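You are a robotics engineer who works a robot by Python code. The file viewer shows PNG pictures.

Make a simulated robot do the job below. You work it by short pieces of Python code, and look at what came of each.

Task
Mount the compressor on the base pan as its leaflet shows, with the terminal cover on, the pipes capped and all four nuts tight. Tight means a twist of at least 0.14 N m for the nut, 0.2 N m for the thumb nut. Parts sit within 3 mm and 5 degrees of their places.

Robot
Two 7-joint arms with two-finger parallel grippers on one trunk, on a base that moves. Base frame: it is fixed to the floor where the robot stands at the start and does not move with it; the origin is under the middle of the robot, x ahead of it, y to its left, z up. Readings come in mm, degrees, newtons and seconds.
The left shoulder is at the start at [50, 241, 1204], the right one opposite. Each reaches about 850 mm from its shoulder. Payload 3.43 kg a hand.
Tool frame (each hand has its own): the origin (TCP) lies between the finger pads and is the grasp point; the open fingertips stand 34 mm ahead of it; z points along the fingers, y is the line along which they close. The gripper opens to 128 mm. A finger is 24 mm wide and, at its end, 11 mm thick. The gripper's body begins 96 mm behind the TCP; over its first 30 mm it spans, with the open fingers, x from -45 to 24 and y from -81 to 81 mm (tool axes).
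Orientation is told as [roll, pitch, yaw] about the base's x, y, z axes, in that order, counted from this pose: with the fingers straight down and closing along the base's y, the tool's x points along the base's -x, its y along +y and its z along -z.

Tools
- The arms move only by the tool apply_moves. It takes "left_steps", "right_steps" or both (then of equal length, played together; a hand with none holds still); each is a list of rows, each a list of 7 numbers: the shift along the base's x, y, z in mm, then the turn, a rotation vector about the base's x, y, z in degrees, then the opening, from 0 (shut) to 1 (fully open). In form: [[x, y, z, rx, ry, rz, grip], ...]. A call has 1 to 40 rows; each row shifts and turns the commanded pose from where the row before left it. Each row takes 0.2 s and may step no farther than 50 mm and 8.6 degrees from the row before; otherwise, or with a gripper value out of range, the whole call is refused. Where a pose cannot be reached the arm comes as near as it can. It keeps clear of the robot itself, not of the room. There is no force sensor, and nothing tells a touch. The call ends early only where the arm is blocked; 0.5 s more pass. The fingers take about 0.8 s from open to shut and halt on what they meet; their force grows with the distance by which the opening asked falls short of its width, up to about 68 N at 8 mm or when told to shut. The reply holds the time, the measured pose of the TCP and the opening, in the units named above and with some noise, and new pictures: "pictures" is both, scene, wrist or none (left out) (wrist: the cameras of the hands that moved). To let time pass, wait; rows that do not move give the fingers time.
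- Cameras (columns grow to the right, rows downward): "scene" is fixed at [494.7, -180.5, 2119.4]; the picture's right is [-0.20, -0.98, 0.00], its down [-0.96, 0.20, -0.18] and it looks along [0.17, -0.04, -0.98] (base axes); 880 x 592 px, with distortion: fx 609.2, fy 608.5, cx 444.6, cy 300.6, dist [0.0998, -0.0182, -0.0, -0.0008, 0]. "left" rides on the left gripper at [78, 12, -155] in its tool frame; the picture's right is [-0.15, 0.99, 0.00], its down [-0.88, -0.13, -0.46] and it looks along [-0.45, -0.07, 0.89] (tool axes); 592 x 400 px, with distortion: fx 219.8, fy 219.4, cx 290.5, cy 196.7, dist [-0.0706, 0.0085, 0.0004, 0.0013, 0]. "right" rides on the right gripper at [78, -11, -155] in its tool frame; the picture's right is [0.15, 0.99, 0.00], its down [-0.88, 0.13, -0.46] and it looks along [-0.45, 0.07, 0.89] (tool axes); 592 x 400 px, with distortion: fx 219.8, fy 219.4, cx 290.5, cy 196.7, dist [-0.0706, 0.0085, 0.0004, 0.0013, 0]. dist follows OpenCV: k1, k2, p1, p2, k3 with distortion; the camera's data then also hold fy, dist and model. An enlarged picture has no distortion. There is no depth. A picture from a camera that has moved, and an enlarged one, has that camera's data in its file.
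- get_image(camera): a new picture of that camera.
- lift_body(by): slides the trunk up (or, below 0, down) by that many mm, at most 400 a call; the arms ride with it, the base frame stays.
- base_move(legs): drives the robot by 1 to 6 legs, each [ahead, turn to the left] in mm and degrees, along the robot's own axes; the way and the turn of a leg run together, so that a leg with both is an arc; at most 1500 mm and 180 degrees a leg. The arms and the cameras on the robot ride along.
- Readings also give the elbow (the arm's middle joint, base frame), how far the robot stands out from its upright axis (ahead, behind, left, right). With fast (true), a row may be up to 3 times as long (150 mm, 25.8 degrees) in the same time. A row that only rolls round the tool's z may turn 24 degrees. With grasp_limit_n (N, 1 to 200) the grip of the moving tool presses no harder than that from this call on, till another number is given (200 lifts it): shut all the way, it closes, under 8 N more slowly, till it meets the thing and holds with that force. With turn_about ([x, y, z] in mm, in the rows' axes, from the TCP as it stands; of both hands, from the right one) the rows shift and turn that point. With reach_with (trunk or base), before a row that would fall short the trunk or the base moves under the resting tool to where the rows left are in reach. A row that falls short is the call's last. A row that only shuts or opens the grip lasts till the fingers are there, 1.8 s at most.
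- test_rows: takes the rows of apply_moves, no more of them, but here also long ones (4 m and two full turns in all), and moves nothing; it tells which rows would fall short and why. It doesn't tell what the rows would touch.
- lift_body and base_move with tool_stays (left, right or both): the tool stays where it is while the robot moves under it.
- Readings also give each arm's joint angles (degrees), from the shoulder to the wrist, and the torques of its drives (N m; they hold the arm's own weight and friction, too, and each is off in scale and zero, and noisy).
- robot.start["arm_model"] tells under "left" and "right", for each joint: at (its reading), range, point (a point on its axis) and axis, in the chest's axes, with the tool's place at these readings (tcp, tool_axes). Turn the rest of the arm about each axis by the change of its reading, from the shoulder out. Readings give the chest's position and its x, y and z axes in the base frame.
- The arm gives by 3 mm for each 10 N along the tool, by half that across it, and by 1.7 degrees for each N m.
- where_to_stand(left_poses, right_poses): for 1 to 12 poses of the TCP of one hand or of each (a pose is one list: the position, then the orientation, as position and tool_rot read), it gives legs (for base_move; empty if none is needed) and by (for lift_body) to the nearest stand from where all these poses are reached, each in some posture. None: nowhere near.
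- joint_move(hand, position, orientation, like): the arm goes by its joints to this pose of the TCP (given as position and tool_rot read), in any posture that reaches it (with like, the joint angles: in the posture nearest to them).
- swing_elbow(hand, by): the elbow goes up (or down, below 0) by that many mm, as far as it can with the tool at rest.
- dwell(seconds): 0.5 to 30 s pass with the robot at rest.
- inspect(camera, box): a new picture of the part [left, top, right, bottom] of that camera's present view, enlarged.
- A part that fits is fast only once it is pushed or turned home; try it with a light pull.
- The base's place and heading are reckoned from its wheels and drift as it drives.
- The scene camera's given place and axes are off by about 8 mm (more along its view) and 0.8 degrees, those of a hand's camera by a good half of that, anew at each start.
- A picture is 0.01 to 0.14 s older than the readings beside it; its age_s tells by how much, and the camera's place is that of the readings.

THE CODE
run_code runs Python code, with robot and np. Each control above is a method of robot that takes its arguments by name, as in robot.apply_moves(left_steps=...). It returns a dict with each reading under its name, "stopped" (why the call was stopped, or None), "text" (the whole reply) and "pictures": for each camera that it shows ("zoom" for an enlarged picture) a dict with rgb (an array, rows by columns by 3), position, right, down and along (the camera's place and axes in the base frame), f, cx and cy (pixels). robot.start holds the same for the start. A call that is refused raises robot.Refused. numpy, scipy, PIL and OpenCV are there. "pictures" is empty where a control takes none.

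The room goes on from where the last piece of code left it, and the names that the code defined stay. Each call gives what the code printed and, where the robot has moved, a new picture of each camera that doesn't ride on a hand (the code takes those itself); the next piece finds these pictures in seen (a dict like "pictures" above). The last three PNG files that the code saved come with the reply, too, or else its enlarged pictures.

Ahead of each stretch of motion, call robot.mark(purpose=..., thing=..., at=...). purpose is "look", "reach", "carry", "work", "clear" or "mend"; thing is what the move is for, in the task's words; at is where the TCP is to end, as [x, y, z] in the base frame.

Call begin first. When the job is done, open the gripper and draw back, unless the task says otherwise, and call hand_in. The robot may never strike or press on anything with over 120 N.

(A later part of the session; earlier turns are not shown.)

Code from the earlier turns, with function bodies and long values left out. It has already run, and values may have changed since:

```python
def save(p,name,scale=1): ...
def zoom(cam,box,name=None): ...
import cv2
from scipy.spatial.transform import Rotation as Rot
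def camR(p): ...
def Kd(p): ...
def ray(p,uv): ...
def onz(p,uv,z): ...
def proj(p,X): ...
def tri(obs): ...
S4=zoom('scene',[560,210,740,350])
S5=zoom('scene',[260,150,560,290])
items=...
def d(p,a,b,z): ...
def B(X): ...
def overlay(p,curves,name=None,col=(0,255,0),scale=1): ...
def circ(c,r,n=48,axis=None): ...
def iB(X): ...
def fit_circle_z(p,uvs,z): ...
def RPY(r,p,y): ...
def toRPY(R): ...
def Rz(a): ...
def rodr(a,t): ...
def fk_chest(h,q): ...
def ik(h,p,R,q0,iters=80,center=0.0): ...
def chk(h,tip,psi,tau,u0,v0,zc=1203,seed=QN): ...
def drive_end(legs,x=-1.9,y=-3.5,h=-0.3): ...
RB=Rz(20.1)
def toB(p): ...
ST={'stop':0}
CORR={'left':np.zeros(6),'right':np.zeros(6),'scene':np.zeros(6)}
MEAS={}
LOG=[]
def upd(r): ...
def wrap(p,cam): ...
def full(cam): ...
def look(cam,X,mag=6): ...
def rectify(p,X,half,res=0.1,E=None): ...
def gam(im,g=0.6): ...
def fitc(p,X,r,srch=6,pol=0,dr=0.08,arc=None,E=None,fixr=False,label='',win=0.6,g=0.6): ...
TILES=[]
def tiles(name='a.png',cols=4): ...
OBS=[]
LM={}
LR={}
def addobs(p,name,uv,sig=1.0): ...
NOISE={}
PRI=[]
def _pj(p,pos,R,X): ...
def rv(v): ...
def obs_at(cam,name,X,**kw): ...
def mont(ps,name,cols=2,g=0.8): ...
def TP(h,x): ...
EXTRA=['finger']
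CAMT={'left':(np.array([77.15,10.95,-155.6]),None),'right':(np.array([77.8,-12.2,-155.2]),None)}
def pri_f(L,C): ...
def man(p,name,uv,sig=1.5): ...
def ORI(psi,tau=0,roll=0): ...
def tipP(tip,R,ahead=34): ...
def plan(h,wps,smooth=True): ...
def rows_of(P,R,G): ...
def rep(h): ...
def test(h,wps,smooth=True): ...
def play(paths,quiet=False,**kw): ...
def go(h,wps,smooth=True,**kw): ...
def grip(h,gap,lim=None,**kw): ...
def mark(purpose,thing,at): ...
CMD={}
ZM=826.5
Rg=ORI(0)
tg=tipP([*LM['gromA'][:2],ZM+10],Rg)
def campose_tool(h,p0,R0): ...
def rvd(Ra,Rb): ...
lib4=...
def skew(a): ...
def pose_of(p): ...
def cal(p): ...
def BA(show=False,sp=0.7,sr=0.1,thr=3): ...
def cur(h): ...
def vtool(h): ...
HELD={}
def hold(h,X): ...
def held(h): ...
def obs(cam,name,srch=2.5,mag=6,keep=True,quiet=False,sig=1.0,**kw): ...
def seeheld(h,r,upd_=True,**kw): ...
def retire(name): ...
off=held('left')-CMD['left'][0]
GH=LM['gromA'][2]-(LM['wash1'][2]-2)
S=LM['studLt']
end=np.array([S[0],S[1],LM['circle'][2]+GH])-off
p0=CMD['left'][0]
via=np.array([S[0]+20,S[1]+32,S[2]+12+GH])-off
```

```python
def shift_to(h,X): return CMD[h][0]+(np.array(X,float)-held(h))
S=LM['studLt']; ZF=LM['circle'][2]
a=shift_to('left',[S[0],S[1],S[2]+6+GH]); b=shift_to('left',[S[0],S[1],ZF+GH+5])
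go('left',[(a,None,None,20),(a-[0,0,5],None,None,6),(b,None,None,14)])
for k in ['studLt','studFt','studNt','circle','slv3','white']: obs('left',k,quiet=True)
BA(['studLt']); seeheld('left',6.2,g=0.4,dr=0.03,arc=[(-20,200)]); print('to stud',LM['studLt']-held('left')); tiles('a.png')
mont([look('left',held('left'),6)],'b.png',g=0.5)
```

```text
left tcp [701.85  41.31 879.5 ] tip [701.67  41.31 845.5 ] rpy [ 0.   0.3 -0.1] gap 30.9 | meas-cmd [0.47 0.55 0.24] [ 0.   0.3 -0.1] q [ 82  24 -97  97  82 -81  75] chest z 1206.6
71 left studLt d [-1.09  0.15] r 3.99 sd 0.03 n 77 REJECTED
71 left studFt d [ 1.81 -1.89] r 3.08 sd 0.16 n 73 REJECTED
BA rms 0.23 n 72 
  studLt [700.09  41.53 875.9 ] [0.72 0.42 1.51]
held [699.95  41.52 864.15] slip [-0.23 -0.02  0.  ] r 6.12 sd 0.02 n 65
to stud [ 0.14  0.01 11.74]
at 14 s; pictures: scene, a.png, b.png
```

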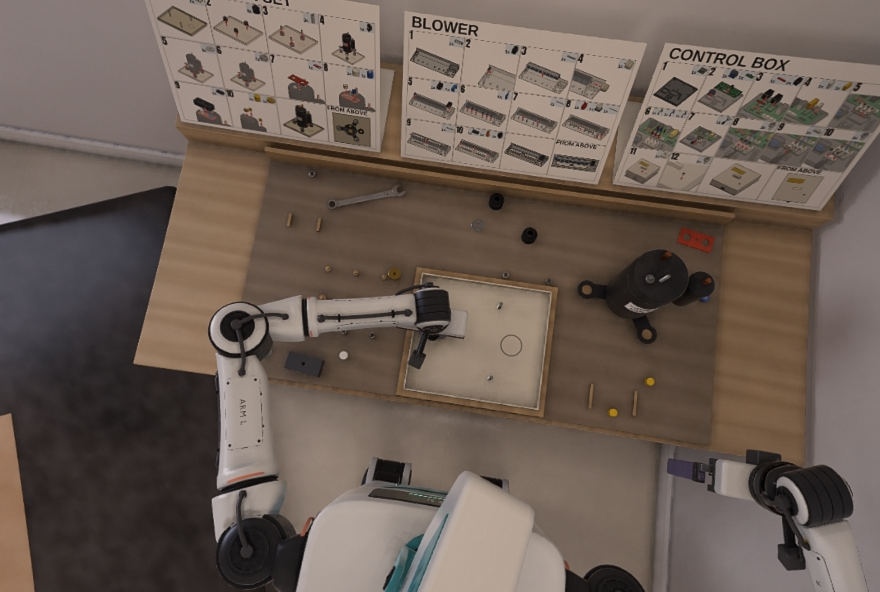

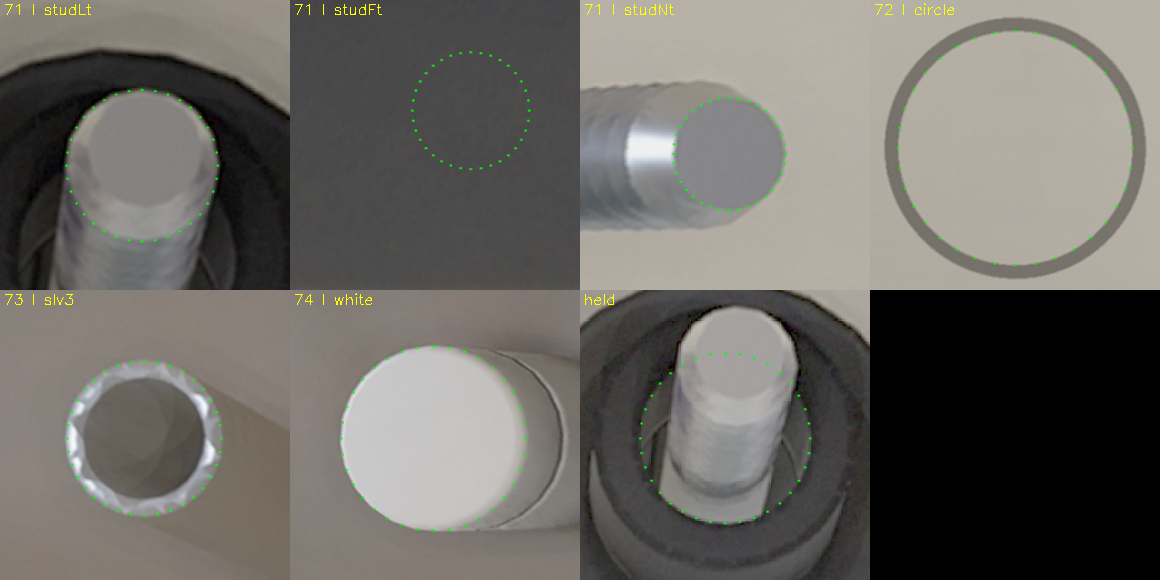

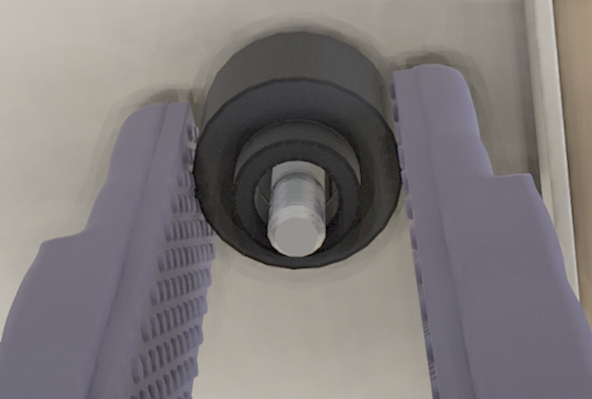

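```python
S=LM['studLt']
go('left',[(shift_to('left',[S[0],S[1],ZF+GH-0.8]),None,None,5)])
for k in ['studNt','circle','slv3','white']: obs('left',k,quiet=True)
BA(); print('held',held('left'),'vtool-cmd',vtool('left')[0]-CMD['left'][0])
Rg=ORI(0); wait=tipP([*LM['slv1'][:2],LM['slv1'][2]+45],Rg)
mark('clear','grommet on the left stud',wait)
grip('left',42)
p0=CMD['left'][0]
go('left',[([p0[0],p0[1],wait[2]+5],None,None,30),(wait,Rg,30)])
LM['gL']=np.array([S[0],S[1],ZF+GH]); LR['gL']=(6.15,{'g':0.4,'dr':0.03})
TILES.clear()
for k in ['slv1','slv2','slv3','white','wash1','wash2','cover','studLt']: obs('left',k,quiet=True)
BA(['slv1','wash1','left']); tiles('a.png')
mont([look('left',LM['gL'],6),look('scene',LM['gL'],12)],'b.png',g=0.5)
```

```text
left tcp [700.9   40.12 875.3 ] tip [700.67  40.12 841.3 ] rpy [ 0.   0.4 -0.1] gap 30.9 | meas-cmd [-0.62 -0.65  2.5 ] [ 0.   0.4 -0.1] q [ 82  23 -97  97  81 -81  75] chest z 1206.7
BA rms 0.22 n 76 
held [699.47  40.15 859.58] vtool-cmd [-1.12 -0.12  2.43]
left tcp [701.4   40.51 873.4 ] tip [701.46  40.51 839.4 ] rpy [-0.  -0.1 -0.1] gap 42.2 | meas-cmd [-0.13 -0.26  0.6 ] [-0.  -0.1 -0.1] q [ 83  23 -98  98  82 -80  75] chest z 1202.2
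left tcp [673.73 283.71 937.5 ] tip [673.67 283.54 903.5 ] rpy [-0.3  0.1 -0.2] gap 30.5 | meas-cmd [2.32 0.61 0.24] [-0.3  0.1 -0.2] q [ 88  67 -94 114  87 -85  48] chest z 1206.3
BA rms 0.23 n 84 
  slv1 [671.62 283.11 858.4 ] [0.74 0.42 1.54]
  wash1 [663.36 373.11 828.77] [0.8  0.59 1.71]
  left [ 3.77 -4.37 -1.96  0.44  0.12  0.28] [0.43 0.55 1.61 0.13 0.09 0.08]
at 18 s; pictures: scene, a.png, b.png
```

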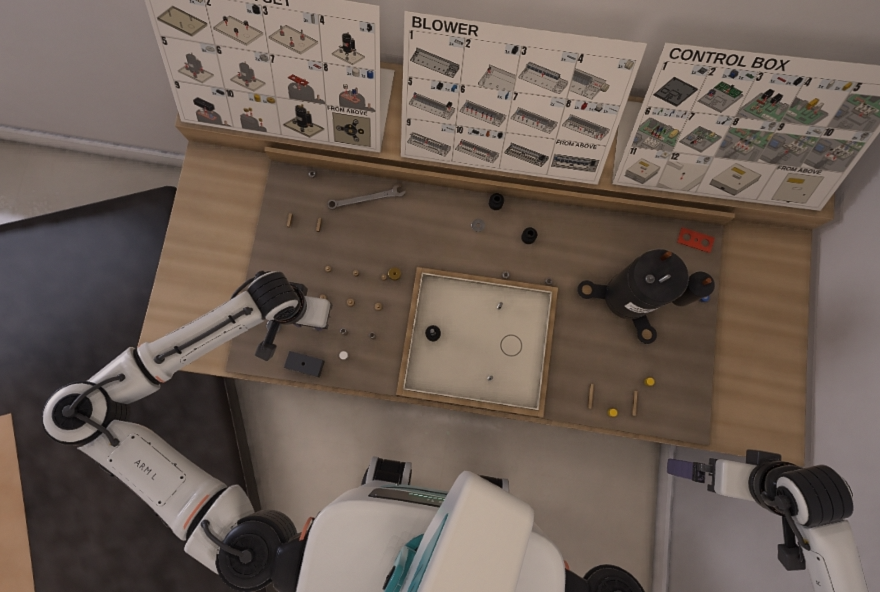

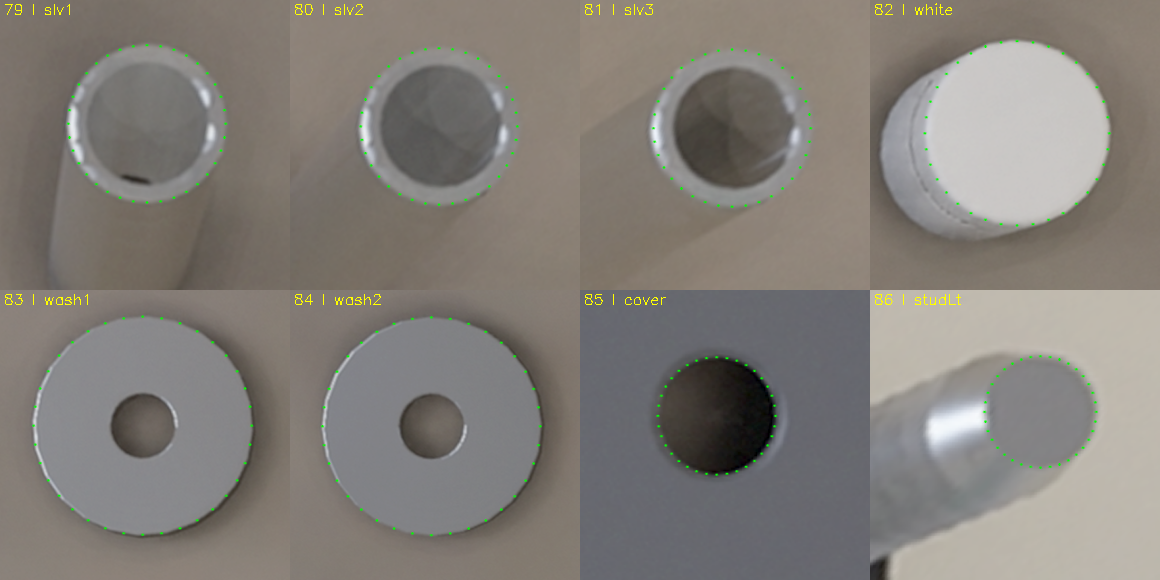

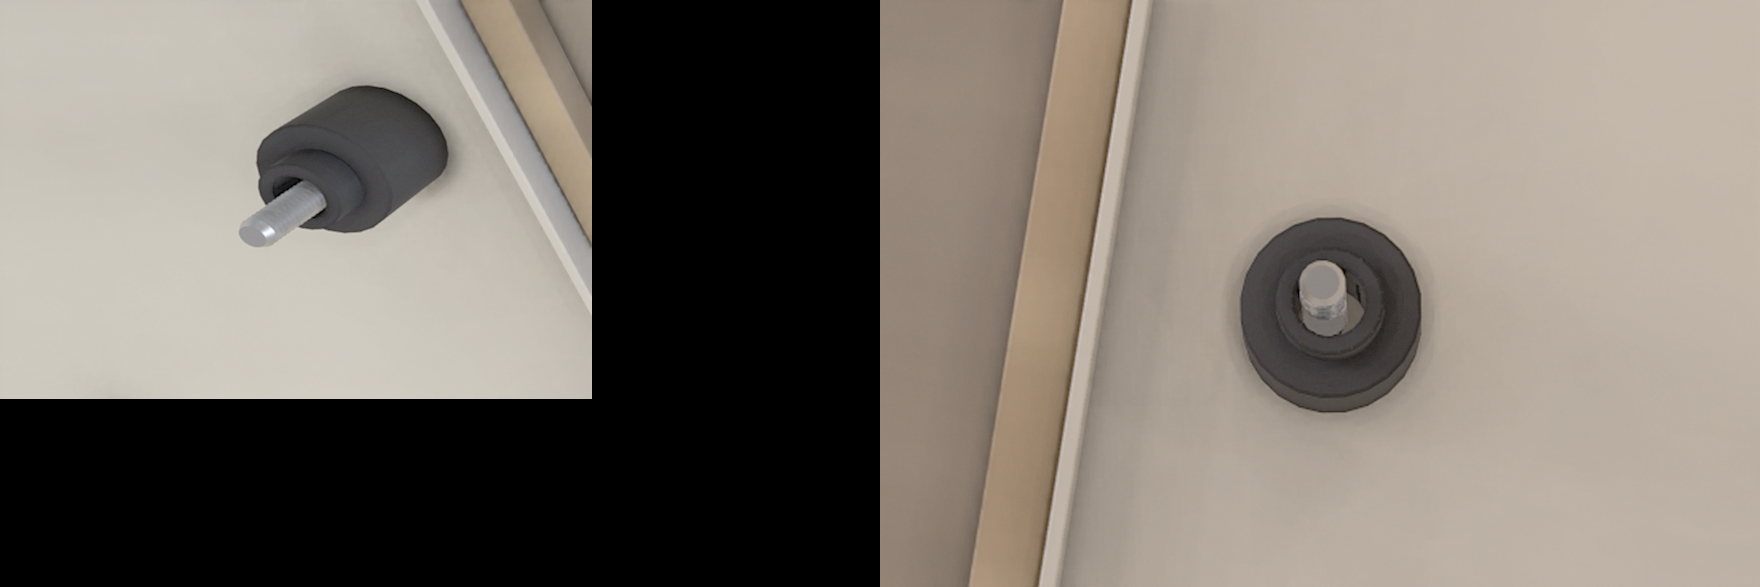

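```python
LM['gL'][2]=859.5
p=look('scene',LM['gL'],8)
f1=fitc(p,LM['gL']-[0,0,6.5],16.7,srch=2.5,dr=0.03,g=0.4,label='body',pol=-1,arc=[(170,370)]); f2=fitc(p,LM['gL'],9,srch=2.5,dr=0.05,g=0.4,label='boss'); f3=fitc(p,LM['studLt']-[0,0,2],4,srch=1,dr=0.03,label='stud',pol=1,arc=[(170,370)])
for f in (f1,f2,f3): print(f['C']-LM['studLt'],f['r'],f['sd'])
p=look('left',LM['gL'],6)
f2=fitc(p,LM['gL'],9,srch=2.5,dr=0.05,g=0.4,label='boss');print(f2['C']-LM['studLt'],f2['r'],f2['sd'])
p=look('right',LM['gL'],6)
f2=fitc(p,LM['gL'],9,srch=3.5,dr=0.05,g=0.4,label='boss');print(f2['C']-LM['studLt'],f2['r'],f2['sd'])
tiles('a.png',5)
for h,st,cmd,meas,q,tq in LOG:
    ps=[o['p'] for o in OBS if o['p']['cam']==h and o['p']['stop']==st]
    if not ps: continue
    p=ps[0]; tp,tR=campose_tool(h,p['p0'],p['R0']); nz=NOISE[h,st]
    print(st,'read',meas[0]-cmd[0],rvd(meas[1],cmd[1]),'cam',tp-cmd[0],rvd(tR,cmd[1]),'vis',tp+nz[:3]-cmd[0],rvd(rv(nz[3:])@tR,cmd[1]))
print(ST['r']['text'])
```

```text
[ -0.95  -1.67 -23.07] 15.83186679847284 0.03123933751217848
[ -0.7   -1.57 -16.57] 8.951050913016227 0.06343305436328933
[-0.02 -0.34 -2.  ] 4.057965022383091 0.021919114210567726
[ -0.54  -1.95 -16.57] 9.410249684441162 0.03811048828639969
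[  0.61  -0.23 -16.57] 9.299596023796793 0.09495893073768458
2 read [ 0.37 -0.55  1.2 ] [ 0.   0.2 -0. ] cam [-0.43 -0.43  1.24] [ 0.07  0.33 -0.01] vis [-0.96  0.53  1.09] [ 0.08  0.33 -0.04]
3 read [-0.84 -0.73  1.2 ] [ 0.1  0.2 -0. ] cam [-1.12  0.56  0.7 ] [0.19 0.34 0.  ] vis [-0.54 -0.05  0.71] [ 0.15  0.34 -0.  ]
4 read [-0.59 -0.85  1.3 ] [ 0.1  0.2 -0. ] cam [-0.9   0.4   0.86] [ 0.16  0.31 -0.02] vis [-0.34 -0.2   0.91] [ 0.15  0.31 -0.03]
5 read [ 0.27  0.22 -0.08] [ 0.1  0.4 -0.1] cam [-0.93  1.43 -0.77] [0.24 0.33 0.03] vis [-0.41  1.2   0.11] [0.24 0.31 0.02]
6 read [0.47 0.55 0.24] [ 0.   0.3 -0.1] cam [-0.79  1.19  0.65] [ 0.18  0.35 -0.05] vis [-0.36  1.25  0.75] [ 0.16  0.33 -0.03]
7 read [-0.62 -0.65  2.5 ] [ 0.   0.4 -0.1] cam [-0.76 -0.32  2.83] [ 0.19  0.25 -0.06] vis [-1.08 -0.1   2.53] [ 0.19  0.25 -0.05]
9 read [2.32 0.61 0.24] [-0.3  0.1 -0.2] cam [0.79 1.54 0.14] [-0.15  0.1  -0.18] vis [-0.    1.52 -0.61] [-0.13  0.13 -0.12]
time: 18.1
left_position: [730.2, 34.9, 937.5]
left_tool_rot: [-0.3, 0.1, -20.3]
left_finger_gap: 30.5
left_joint angles: [88.4, 66.8, -94.4, 114.5, 87.3, -84.8, 47.6]
left_joint torques: [7.24, -0.35, 8.19, 0.44, -0.05, -0.17, 0.07]
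left_elbow: [599.1, 305.6, 1199.0]
right_position: [325.7, -613.2, 1088.2]
right_tool_rot: [0.0, -0.1, -20.1]
right_finger_gap: 127.8
right_joint angles: [60.6, 111.8, -42.1, 128.1, -69.0, 99.0, -157.5]
right_joint torques: [1.84, 7.41, 6.5, -2.67, 0.0, 0.03, 0.0]
right_elbow: [28.5, -606.1, 1272.1]
left joints allow a turn about the tool's z of: [220.0, -120.0]
trunk travel left (down, up): [-375.0, 26.0]
robot x, y, heading: [242.5, -114.2, -20.2]
stands out: [454.0, 280.0, 582.0, 601.0]
chest position: [241.8, -115.4, 1206.3]
chest axes: [[0.9392, -0.3433, 0.0001], [0.3433, 0.9392, -0.0001], [0.0, 0.0001, 1.0]]
at 18 s; pictures: a.png
```

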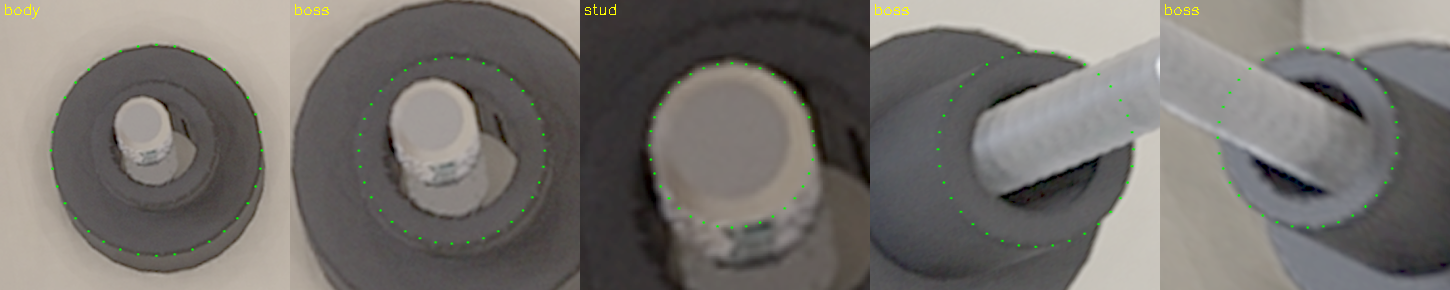

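```python
lib5=r'''
def boxpts(x,y,z,st=8):
    ax=[np.linspace(a,b,max(2,int(np.ceil((b-a)/st))+1)) for a,b in (x,y,z)]
    G=np.stack(np.meshgrid(*ax,indexing='ij'),-1); m=np.zeros(G.shape[:3],bool); m[[0,-1]]=1; m[:,[0,-1]]=1; m[:,:,[0,-1]]=1
    return G[m]
def handpts(h,g):
    s=1 if h=='left' else -1; D={}
    D['fing']=np.vstack([boxpts((-11.5,11.5),(g/2,g/2+11),(12,34),4),boxpts((-13,13),(g/2,g/2+20),(-96,12),6)]); D['fing']=np.vstack([D['fing'],D['fing']*[1,-1,1]])
    D['body']=np.vstack([boxpts((-45,24),(-81,81),(-126,-96)),boxpts((-45,32),(-78,78),(-185,-126))])
    D['cam']=boxpts((40,104),(12*s-18,12*s+18),(-190,-142))
    u=np.random.RandomState(0).randn(200,3); D['wrist']=u/np.linalg.norm(u,axis=1)[:,None]*55+[0,0,-236]
    return D
OB={}
def odist(o,X):
    if o[0]=='cyl':
        _,c,r,z0,z1=o; a=np.linalg.norm(X[:,:2]-np.array(c)[:2],axis=1)-r; b=np.maximum(z0-X[:,2],X[:,2]-z1)
        return np.where((a<0)&(b<0),np.maximum(a,b),np.hypot(np.maximum(a,0),np.maximum(b,0)))
    _,lo,hi=o; q=np.maximum(np.array(lo)-X,X-np.array(hi)); return np.linalg.norm(np.maximum(q,0),axis=1)+np.minimum(q.max(1),0)
def chestB():
    r=ST['r']; return RB@np.array(r['chest position']),RB@np.array(r['chest axes']).T
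def armpath(h,P,R,q=None):
    cp,cR=chestB(); q=np.array(ST['r'][h+'_joint angles']) if q is None else q; out=[]
    for p,Rr in zip(P,R):
        q,err,mg,pts=ik(h,(p-cp)@cR,cR.T@Rr,q,iters=25); out.append((q.copy(),err,mg,pts@cR.T+cp))
    return out
def clear(h,path,thr=25,skip=(),arm=True,q=None,gap=None,ret=False):
    P,R,G=path; res={}; A=armpath(h,P,R,q) if arm else None; other='left' if h=='right' else 'right'
    op,oR,og=MEAS[other]; OP=np.vstack(list(handpts(other,og).values()))@oR.T+op
    if arm:
        oa=armpath(other,[op],[oR])[0][3]; OA=np.vstack([np.linspace(oa[1],oa[3],10),np.linspace(oa[3],oa[5],10)])
    from scipy.spatial import cKDTree
    tr=cKDTree(OP)
    for i in range(len(P)):
        g=G[max(i-1,0)]; g=(gap if gap is not None else MEAS[h][2]) if g==0 else g
        D={k:(v@R[i].T+P[i],0) for k,v in handpts(h,g).items()}
        if arm: pts=A[i][3]; D['arm']=(np.vstack([np.linspace(pts[1],pts[3],12),np.linspace(pts[3],pts[5],12)]),50)
        for k,(X,rad) in D.items():
            ds={n:odist(o,X).min()-rad for n,o in OB.items() if n not in skip}; ds['otherhand']=tr.query(X)[0].min()-rad
            if arm: ds['otherarm']=np.linalg.norm(X[:,None]-OA[None],axis=2).min()-50-rad
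            for n,d_ in ds.items():
                if d_<res.get((k,n),(thr,))[0]: res[k,n]=(d_,i)
    if ret: return res
    print('near:',', '.join('%s-%s %.1f@%d'%(k,n,d_,i) for (k,n),(d_,i) in sorted(res.items(),key=lambda t:t[1][0])),'of',len(P)-1)
    if arm: print('  ik err %.1f margin %.0f end q'%(max(a[1] for a in A),min(a[2] for a in A)),np.round(A[-1][0]).astype(int))
def pre(h,wps,**kw):
    clear(h,plan(h,wps),**kw); return test(h,wps)
def setcomp(c,zf,yaw=0):
    c=np.array(c,float)[:2]; Rr=Rz(yaw)[:2,:2]
    OB['comp']=('cyl',c,52,zf-5,zf+194); OB['acc']=('cyl',c+Rr@[0,-79.5],24,zf+20,zf+168)
    OB['tstud']=('cyl',c+Rr@[-10,0],3,zf,zf+234); OB['pipe1']=('cyl',c+Rr@[33,0],5,zf,zf+222); OB['pipe2']=('cyl',c+Rr@[0,-79.5],5,zf,zf+190)
'''
exec(lib5); open('lib5.py','w').write(lib5)
_upd=upd; RLOG={}
def upd(r):
    _upd(r); RLOG[ST['stop']]={k:v for k,v in r.items() if k not in('pictures','text')}
ZM=827.2
for k,(p,uv,h) in items.items():
    if k not in {o['name'] for o in OBS} or k in('footN','footL'): LM[k]=onz(wrap(p,'scene'),uv,ZM+h); print(k,LM[k],end='; ')
sc0=wrap(robot.start['pictures']['scene'],'scene'); S5w=wrap(S5,'scene'); S4w=wrap(S4,'scene')
print('\nrail foot',onz(S5w,(30,122),ZM),onz(S4w,(741,66),ZM),'rail top',onz(S4w,(783,36),ZM+45),onz(S5w,(16,97),ZM+45))
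print('leaflet foot',onz(sc0,(401,157),ZM+45),onz(sc0,(600,184),ZM+45),'top',onz(sc0,(404,12),1150),onz(sc0,(646,42),1150))
m=(LM['footN']+LM['footL'])/2; dd=LM['footN']-LM['footL']; L_=np.linalg.norm(dd); dd/=L_
CC=m+np.array([-dd[1],dd[0],0])*L_/2/np.sqrt(3); print(CC,L_)
setcomp(CC,845)
OB['bench']=('box',(555,-760,0),(1300,700,ZM)); OB['rail']=('box',(1050,-560,0),(1300,470,ZM+50)); OB['leaflet']=('box',(1095,-800,0),(1400,700,1250)); OB['wall']=('box',(-500,-1000,0),(1500,-740,2500))
OB['rimL']=('box',(568,78,0),(836,93,846)); OB['rimR']=('box',(568,-210,0),(836,-196,846)); OB['rimN']=('box',(566,-210,0),(581,93,846)); OB['rimF']=('box',(823,-210,0),(838,93,846))
for k in 'LFN': OB['stud'+k]=('cyl',LM['stud'+k+'t'],4,ZM,876)
RgB=ORI(15,40); cB=np.array([*LM['gromB'][:2],ZM+17]); tgB=tipP(cB,RgB,27)
w=[([760,-190,1040],ORI(10,20),56),(tgB+[-18,-5,55],RgB)]
pre('right',w+[(tgB,)])
p=look('right',[1040,200,850],6); p2=look('left',[1040,-100,850],4)
mont([p,p2],'a.png')
```

```text
nut1 [1006.81  360.64  834.2 ]; nut2 [851.23 -92.95 834.2 ]; nut3 [ 852.49 -186.37  834.2 ]; ring [945.78 304.48 832.2 ]; jaw [1002.    163.29  832.2 ]; blue [ 866.95 -510.03  845.2 ]; gasket [ 994.57 -485.3   829.2 ]; studL [698.47  41.05 832.2 ]; studF [777.43 -90.13 832.2 ]; studN [624.82 -91.17 832.2 ]; footN [ 769.75 -399.03  845.2 ]; footL [ 843.8  -266.07  845.2 ]; pan_nl [574.25  80.29 845.2 ]; pan_nr [ 579.13 -198.76  845.2 ]; pan_fr [ 827.1  -194.57  845.2 ]; pan_fl [822.95  84.92 845.2 ]; peg1 [800.23 283.3  842.2 ]; peg2 [801.61 223.61 842.2 ]; peg3 [802.34 164.45 842.2 ]; peg4 [735.98 283.04 842.2 ]; peg5 [736.94 223.26 842.2 ]; peg6 [737.9  163.59 842.2 ]; 
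rail foot [1022.56  459.48  827.2 ] [1038.55 -540.7   827.2 ] rail top [1040.1  -541.68  872.2 ] [1022.68  457.53  872.2 ]
leaflet foot [1062.14  169.85  872.2 ] [1070.62 -259.6   872.2 ] top [1202.78  170.67 1150.  ] [1212.96 -246.53 1150.  ]
[ 845.16 -353.92  845.2 ] 152.19443882414544
near: fing-bench 4.2@19, fing-rail 17.3@19 of 19
  ik err 0.0 margin 3 end q [  63    2  -65   44 -144   50 -151]
19 rows: every row is in reach
at 18 s; pictures: scene, a.png
```

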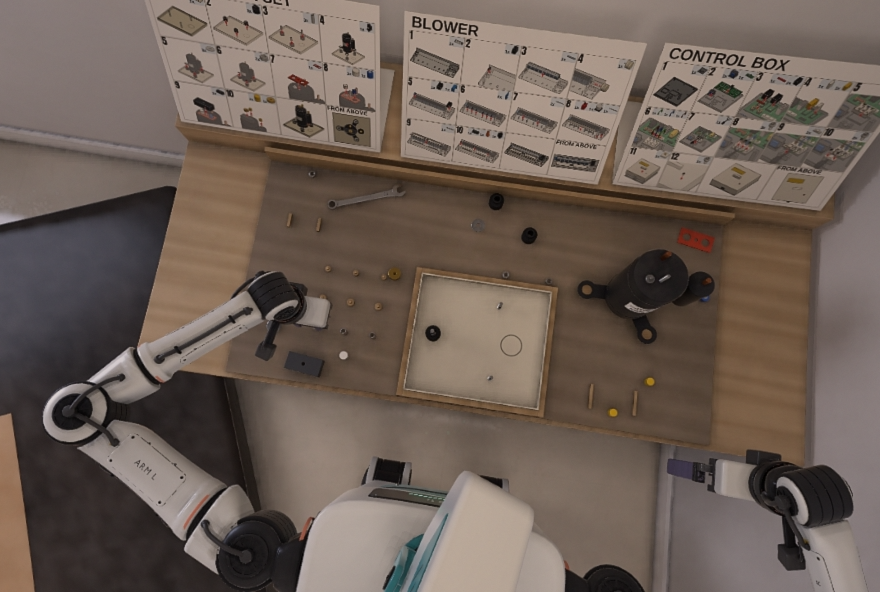

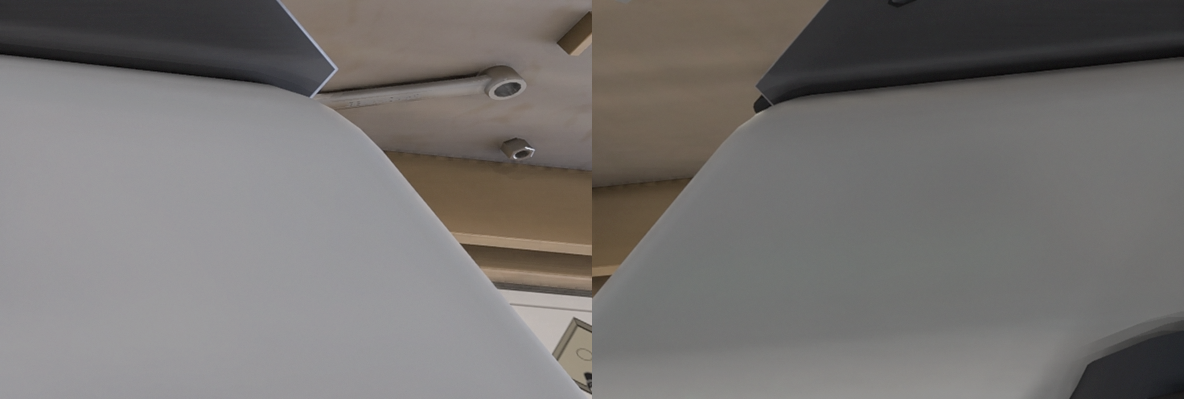

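```python
OB['rail']=('box',(1030,-545,0),(1300,470,ZM+46)); OB['leaflet']=('box',(1075,-800,0),(1400,700,930)); OB['leaflet2']=('box',(1120,-800,0),(1400,700,1250))
for k in ('gromB','gromC'): OB[k]=('cyl',LM[k],16.5,ZM,857)
RgB=ORI(1,40); tgB=tipP([*LM['gromB'][:2],ZM+15],RgB,30)
w=[([760,-190,1040],ORI(1,20),54),(tgB+[-25,0,50],RgB)]
pre('right',w+[(tgB,)])
mark('reach','grommet',tgB); go('right',w)
LR['footN']=LR['footL']=(10.1,{'dr':0.04})
for k in ['gromB','gromC','wash3','studFt']: obs('right',k,srch=4)
tiles('a.png'); save(full('right'),'b.png',1.5)
```

```text
near: fing-bench 4.5@19, fing-rail 8.2@19, fing-gromB 10.4@18 of 19
  ik err 0.0 margin 1 end q [  66   -3  -69   40 -152   55 -130]
19 rows: every row is in reach
right tcp [963.1  -47.84 915.  ] tip [984.81 -47.45 888.84] rpy [ -0.3 -39.7   1.5] gap 54.3 | meas-cmd [-2.41  1.03 -0.18] [-0.24  0.29  0.31] q [  74    6  -82   59 -141   64 -120] chest z 1203.3
87 right gromB d [-2.98 -3.98] r 6.17 sd 0.22 n 53 REJECTED
87 right gromC d [-4.55  3.24] r 6.43 sd 0.10 n 38 REJECTED
87 right wash3 d [5.39 0.87] r 15.17 sd 0.04 n 90 
studFt out of view
at 22 s; pictures: scene, a.png, b.png
```

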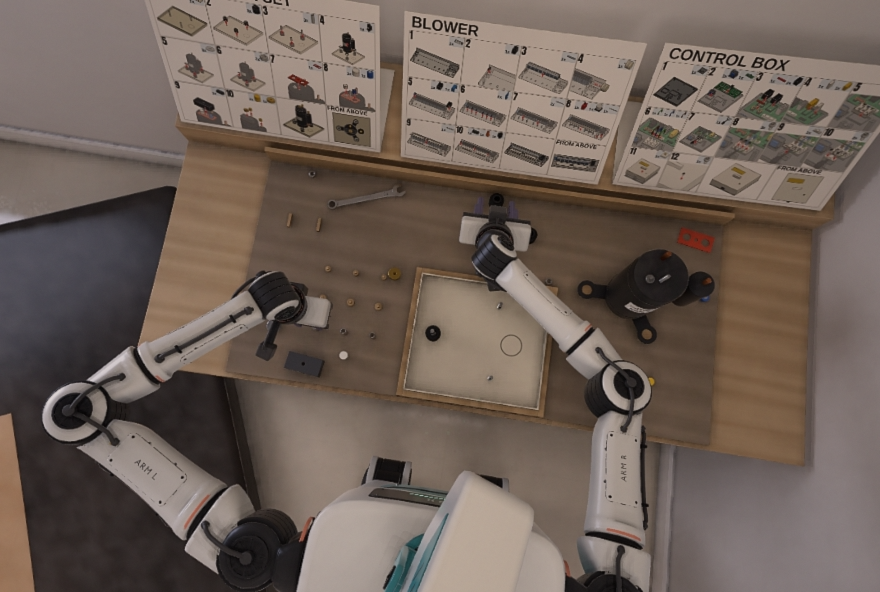

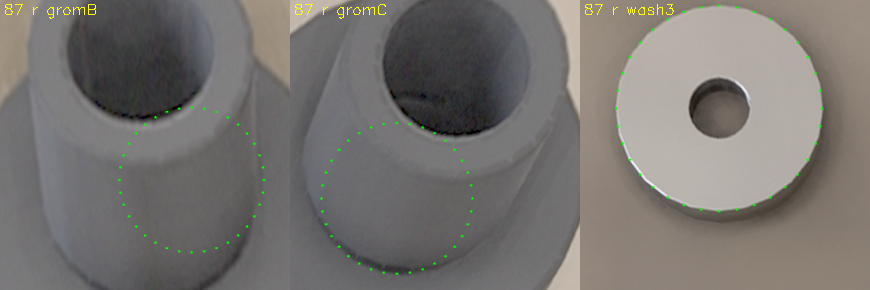

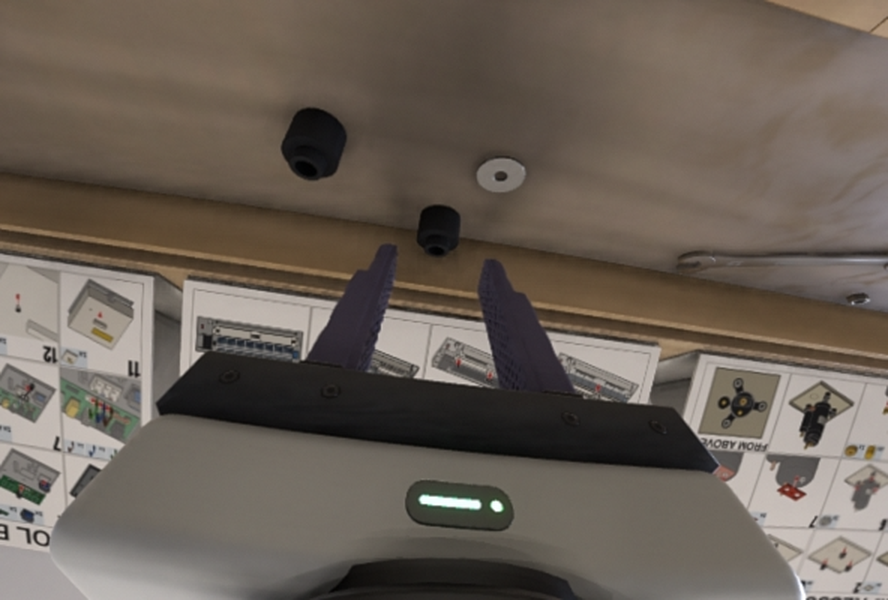

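```python
for k,dx in [('gromB',[8,0,0]),('gromC',[7,-2,0])]: obs_at('right',k,LM[k]+dx,srch=2.5)
BA(['gromB','gromC','wash3','wash1','studLt','circle','left','right','finger','scene']); tiles('a.png')
print(NOISE['right',ST['stop']])
pa=look('right',TP('right',[0,-27,25]),6); pb=look('right',TP('right',[0,27,25]),6)
def fing_outline(h,g=None,w=11.3):
    tp,tR=vtool(h); g=(MEAS[h][2] if g is None else g)/2-0.9
    return [[tp+tR@[x,s*g,z] for x,z in [(w,10),(w,34),(-w,34),(-w,10)]] for s in (-1,1)]
pc=look('right',TP('right',[0,0,25]),6)
mont([overlay(pc,fing_outline('right'),scale=2)],'b.png')
```

```text
88 right gromB d [0.06 0.48] r 6.15 sd 0.04 n 74 
89 right gromC d [-0.16  0.22] r 6.22 sd 0.02 n 77 
BA rms 0.24 n 87 
  gromB [1009.45  -48.38  859.36] [1.26 0.55 1.04]
  gromC [ 944.5  -130.45  859.37] [1.06 0.7  1.04]
  wash3 [952.62 -17.73 831.92] [1.14 0.54 1.17]
  wash1 [662.23 373.28 831.92] [0.66 0.59 1.17]
  studLt [699.21  41.62 879.17] [0.6  0.37 1.03]
  circle [ 701.67 -126.63  833.02] [0.73 0.62 1.26]
  left [ 3.74 -4.17 -5.27  0.4   0.14  0.26] [0.43 0.55 1.11 0.13 0.09 0.08]
  right [-0.5   0.8  -4.9  -0.01 -0.22 -0.43] [0.55 0.75 1.16 0.18 0.12 0.11]
  finger [11.47 63.99 33.97] [0.19 0.35 0.3 ]
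  scene [ 3.    3.52  5.7   0.94  0.29 -1.01] [4.22 6.39 1.69 0.29 0.18 0.07]
[-0.59  0.21 -0.81  0.02  0.01 -0.01]
at 22 s; pictures: a.png, b.png
```

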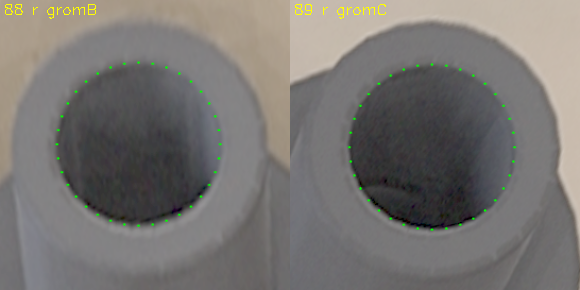

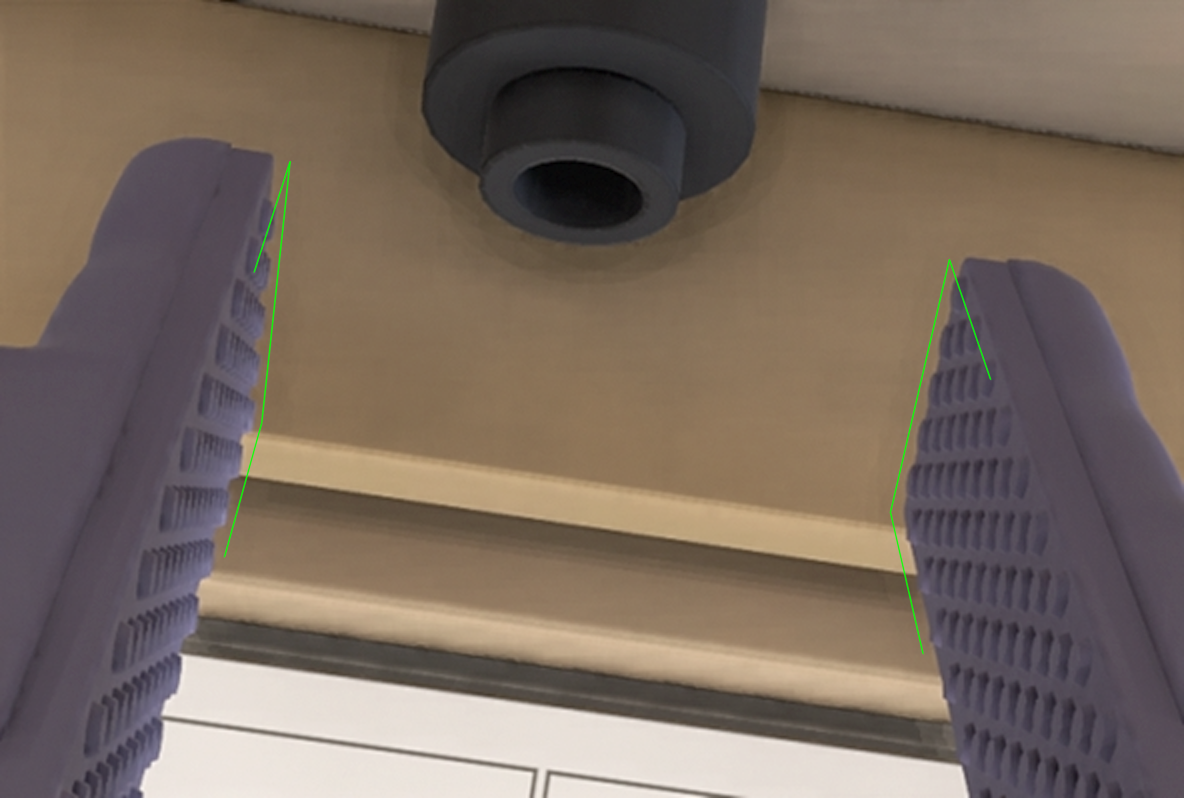

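```python
def corner_tiles(h,name):
    tp,tR=vtool(h); g=MEAS[h][2]/2; out=[]; T=[]
    for sy in (-1,1):
        p=look(h,tp+tR@[0,sy*g,30],6)
        for sx in (1,-1):
            uv=proj(p,tp+tR@[sx*11.4,sy*g,34]); c=np.round(uv).astype(int)
            im=cv2.resize(gam(p['rgb'][c[1]-24:c[1]+24,c[0]-24:c[0]+24],0.6),None,fx=6,fy=6,interpolation=cv2.INTER_CUBIC)
            q=(uv-c+24+.5)*6-.5; cv2.drawMarker(im,(int(q[0]),int(q[1])),(0,255,0),cv2.MARKER_CROSS,9,1); T.append(im); out.append((p,sy,sx,c,g))
    return out,T
cl,T1=corner_tiles('left',''); cr,T2=corner_tiles('right','')
mont(T1+T2,'a.png',4,1)
```

```text
at 22 s; pictures: a.png
```

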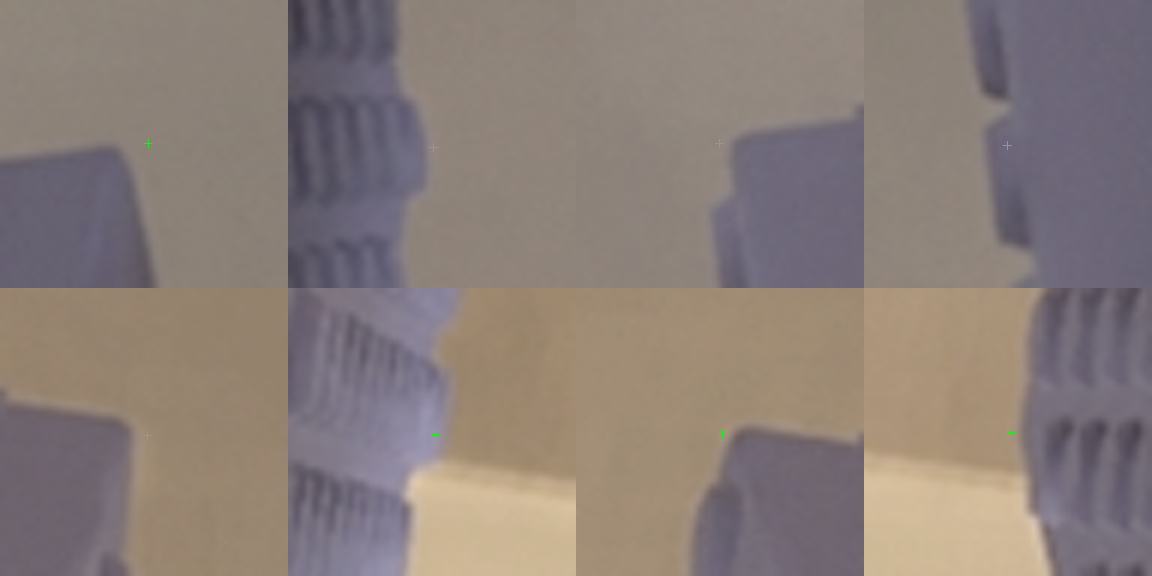

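```python
FC2=[]
for (p,sy,sx,c,g),h,uv in [(cl[0],'left',(124,146)),(cl[2],'left',(733-576,136)),(cr[0],'right',(133,420-288)),(cr[2],'right',(735-576,426-288))]:
    FC2.append((h,{k:p[k] for k in('f','cx','cy')},sy,sx,g,(np.array(uv)+.5)/6-.5-24+c))
def pri_f2(L,C):
    w,g,z=L('finger'); out=[]
    for h,p,sy,sx,g0,uv in FC2:
        k=C(h); p0,R=CAMT[h]; out+=list((_pj(p,p0+R@k[:3],R@rv(k[3:]),np.array([sx*w,sy*(g0+g-64),z]))-uv)/2)
    return out
PRI.append(pri_f2); BA(['wash1','circle','studLt','gromB','finger','left','right'])
def refresh():
    global ZM,ZF
    ZM=LM['wash1'][2]-2; ZF=LM['circle'][2]
    OB['bench']=('box',(555,-760,0),(1300,700,ZM))
    for k in 'LFN': OB['stud'+k]=('cyl',LM['stud'+k+'t'],4,ZM,LM['studLt'][2])
    for k in 'LRNF': o=OB['rim'+k]; OB['rim'+k]=('box',o[1],(o[2][0],o[2][1],ZM+18.5))
refresh(); setcomp(CC,ZM+18)
tgB=tipP([*LM['gromB'][:2],ZM+14.5],RgB,30)
e=vtool('right')[0]-CMD['right'][0]; print('err',e)
w=[(tgB+[-3,0,14]-e*0.5,None,None,22),(tgB-e*0.5,None,None,10)]
clear('right',plan('right',w)); go('right',w)
for k in ['gromB','gromC','wash3']: obs('right',k,quiet=True)
BA(['gromB']); tp,tR=vtool('right'); print('grommet axis in tool',(np.array([*LM['gromB'][:2],ZM+14.5])-tp)@tR)
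grip('right',0,lim=20)
for k in ['gromC','wash3']: obs('right',k,quiet=True)
BA(); hold('right',LM['gromB']); seeheld('right',6.15,g=0.4,dr=0.03); tiles('a.png',3)
mont([look('right',held('right'),4)],'b.png')
```

```text
BA rms 0.24 n 87 
  wash1 [661.81 373.47 832.68] [0.55 0.55 1.04]
  circle [ 701.19 -126.55  833.87] [0.63 0.6  1.12]
  studLt [698.76  41.71 880.01] [0.49 0.34 0.85]
  gromB [1008.86  -48.35  860.09] [1.17 0.54 0.9 ]
  finger [11.58 64.43 34.02] [0.16 0.19 0.3 ]
  left [ 3.85 -4.11 -6.25  0.42  0.13  0.27] [0.38 0.53 0.88 0.13 0.09 0.08]
  right [-0.47  1.08 -5.93  0.02 -0.22 -0.43] [0.5  0.72 0.92 0.18 0.12 0.11]
err [-3.55  1.53 -0.57]
near: fing-bench 4.3@6, fing-rail 7.3@6, fing-gromB 9.9@6 of 6
  ik err 0.0 margin 22 end q [  71   -1  -83   41 -141   53 -125]
right tcp [989.03 -48.57 866.5 ] tip [1010.93  -48.19  840.49] rpy [ -0.2 -40.1   1.3] gap 54.3 | meas-cmd [-2.33  0.88 -1.95] [-0.15 -0.1   0.17] q [  71   -1  -84   41 -140   53 -124] chest z 1203.3
90 right gromB d [1.96 2.72] r 6.17 sd 0.10 n 42 REJECTED
90 right gromC d [ 0.56 -2.37] r 6.24 sd 0.25 n 50 REJECTED
BA rms 0.24 n 88 
  gromB [1009.    -48.35  860.87] [1.16 0.47 0.82]
grommet axis in tool [-0.54 -1.8  29.12]
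right tcp [990.16 -48.47 867.4 ] tip [1012.06  -48.09  841.39] rpy [ -0.2 -40.1   1.3] gap 30.6 | meas-cmd [-1.2   0.98 -1.05] [-0.15 -0.1   0.17] q [  71   -1  -84   41 -140   53 -124] chest z 1203.3
BA rms 0.25 n 90 
held [1009.84  -47.26  861.17] slip [0.68 0.97 0.  ] r 6.10 sd 0.02 n 70
at 26 s; pictures: scene, a.png, b.png
```

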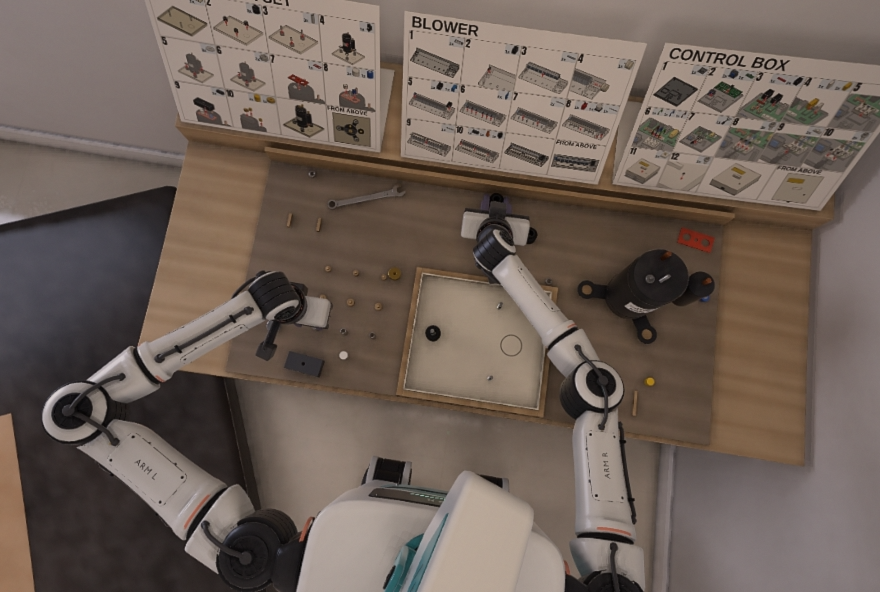

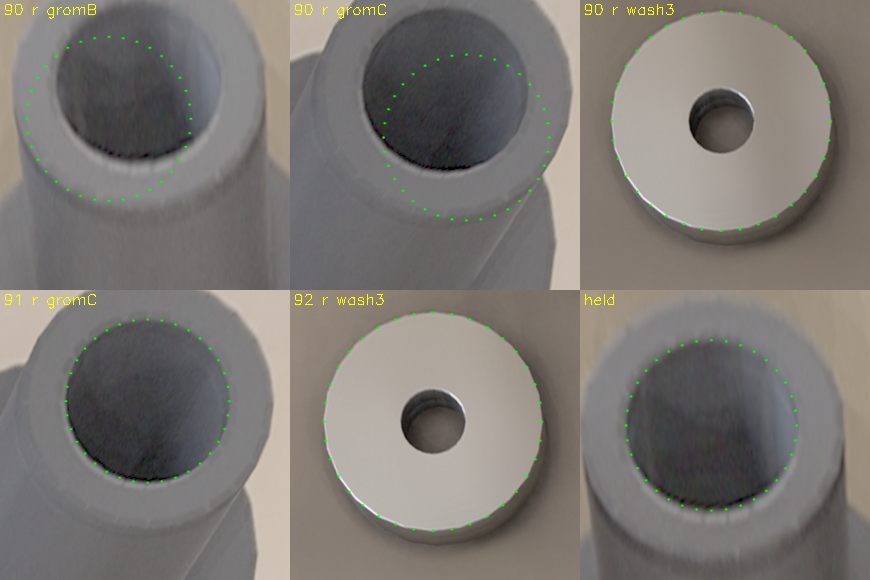

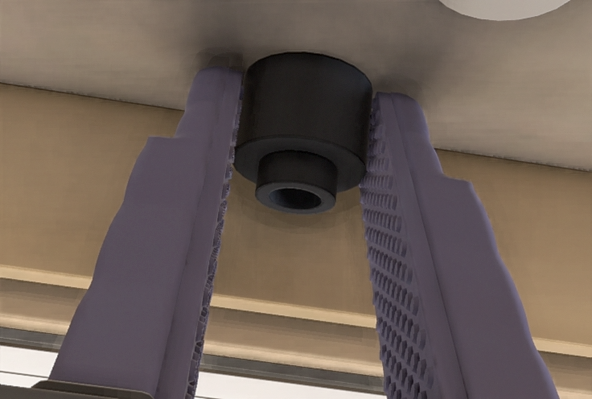

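```python
del OB['gromB']
GH=LM['gromB'][2]-(LM['wash1'][2]-2); refresh(); print(GH,ZM,ZF)
S=LM['studFt']; p0=CMD['right'][0]; a=shift_to('right',[S[0],S[1],S[2]+14+GH])
w=[([p0[0]-8,p0[1],a[2]],None,None,28),(a,)]
pre('right',w)
mark('carry','grommet onto the far stud',shift_to('right',[S[0],S[1],ZF+GH])); go('right',w)
def see(cam,names,**kw):
    for k in names: obs(cam,k,quiet=True,**kw)
see('right',['studFt','studLt','circle'],srch=4); see('left',['studFt','studNt','studLt','circle','slv3','white'])
BA(['studFt','right']); f=seeheld('right',6.15,g=0.4,dr=0.03)
def other(h,cam,r,upd_=False,**kw):
    X=held(h); p=look(cam,X,6); f=fitc(p,X,r,srch=kw.pop('srch',2.5),label=cam+' held',**kw); f0=full(h)
    T,e=tri([(p,f['uv']),(f0,proj(f0,X))]); print(cam,'sees',f['C']-X,'r %.2f sd %.2f'%(f['r'],f['sd']),'triangulated',T-X,e)
    if upd_: hold(h,T)
    return T
other('right','left',6.15,g=0.4,dr=0.03); other('right','scene',6.15,g=0.4,dr=0.03)
print('to stud',LM['studFt']-held('right')); tiles('a.png')
```

```text
29.682430668783695 831.4908621742702 834.6865508838104
near: fing-bench 3.5@0, fing-rail 7.5@0, fing-studF 20.4@10 of 10
  ik err 0.0 margin 15 end q [  69   28  -87  118 -149   91  -93]
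10 rows: every row is in reach
right tcp [756.4  -92.91 929.5 ] tip [778.39 -92.48 903.57] rpy [ -0.1 -40.3   1.3] gap 30.6 | meas-cmd [-2.   -1.75 -2.28] [-0.07 -0.3   0.24] q [  67   28  -85  118 -151   92  -95] chest z 1203.7
93 right studFt d [-1.43 -0.88] r 3.24 sd 0.13 n 53 REJECTED
studNt out of view
98 left slv3 d [0.64 0.32] r 5.55 sd 0.09 n 79 REJECTED
BA rms 0.24 n 96 
  studFt [776.89 -88.93 881.14] [0.59 0.49 0.67]
  right [-0.42  0.79 -7.67 -0.1  -0.23 -0.47] [0.47 0.65 0.75 0.16 0.11 0.09]
held [775.78 -90.9  924.11] slip [-0.13 -0.01  0.  ] r 6.07 sd 0.04 n 75
left sees [ 0.74 -0.69  0.  ] r 5.06 sd 0.03 triangulated [ 0.36 -0.02  0.08] [0.22, 0.22]
scene sees [-0.87 -0.35  0.  ] r 6.19 sd 0.04 triangulated [-0.97 -0.2   0.42] [0.11, 0.11]
to stud [  1.1    1.97 -42.97]
at 29 s; pictures: scene, a.png
```

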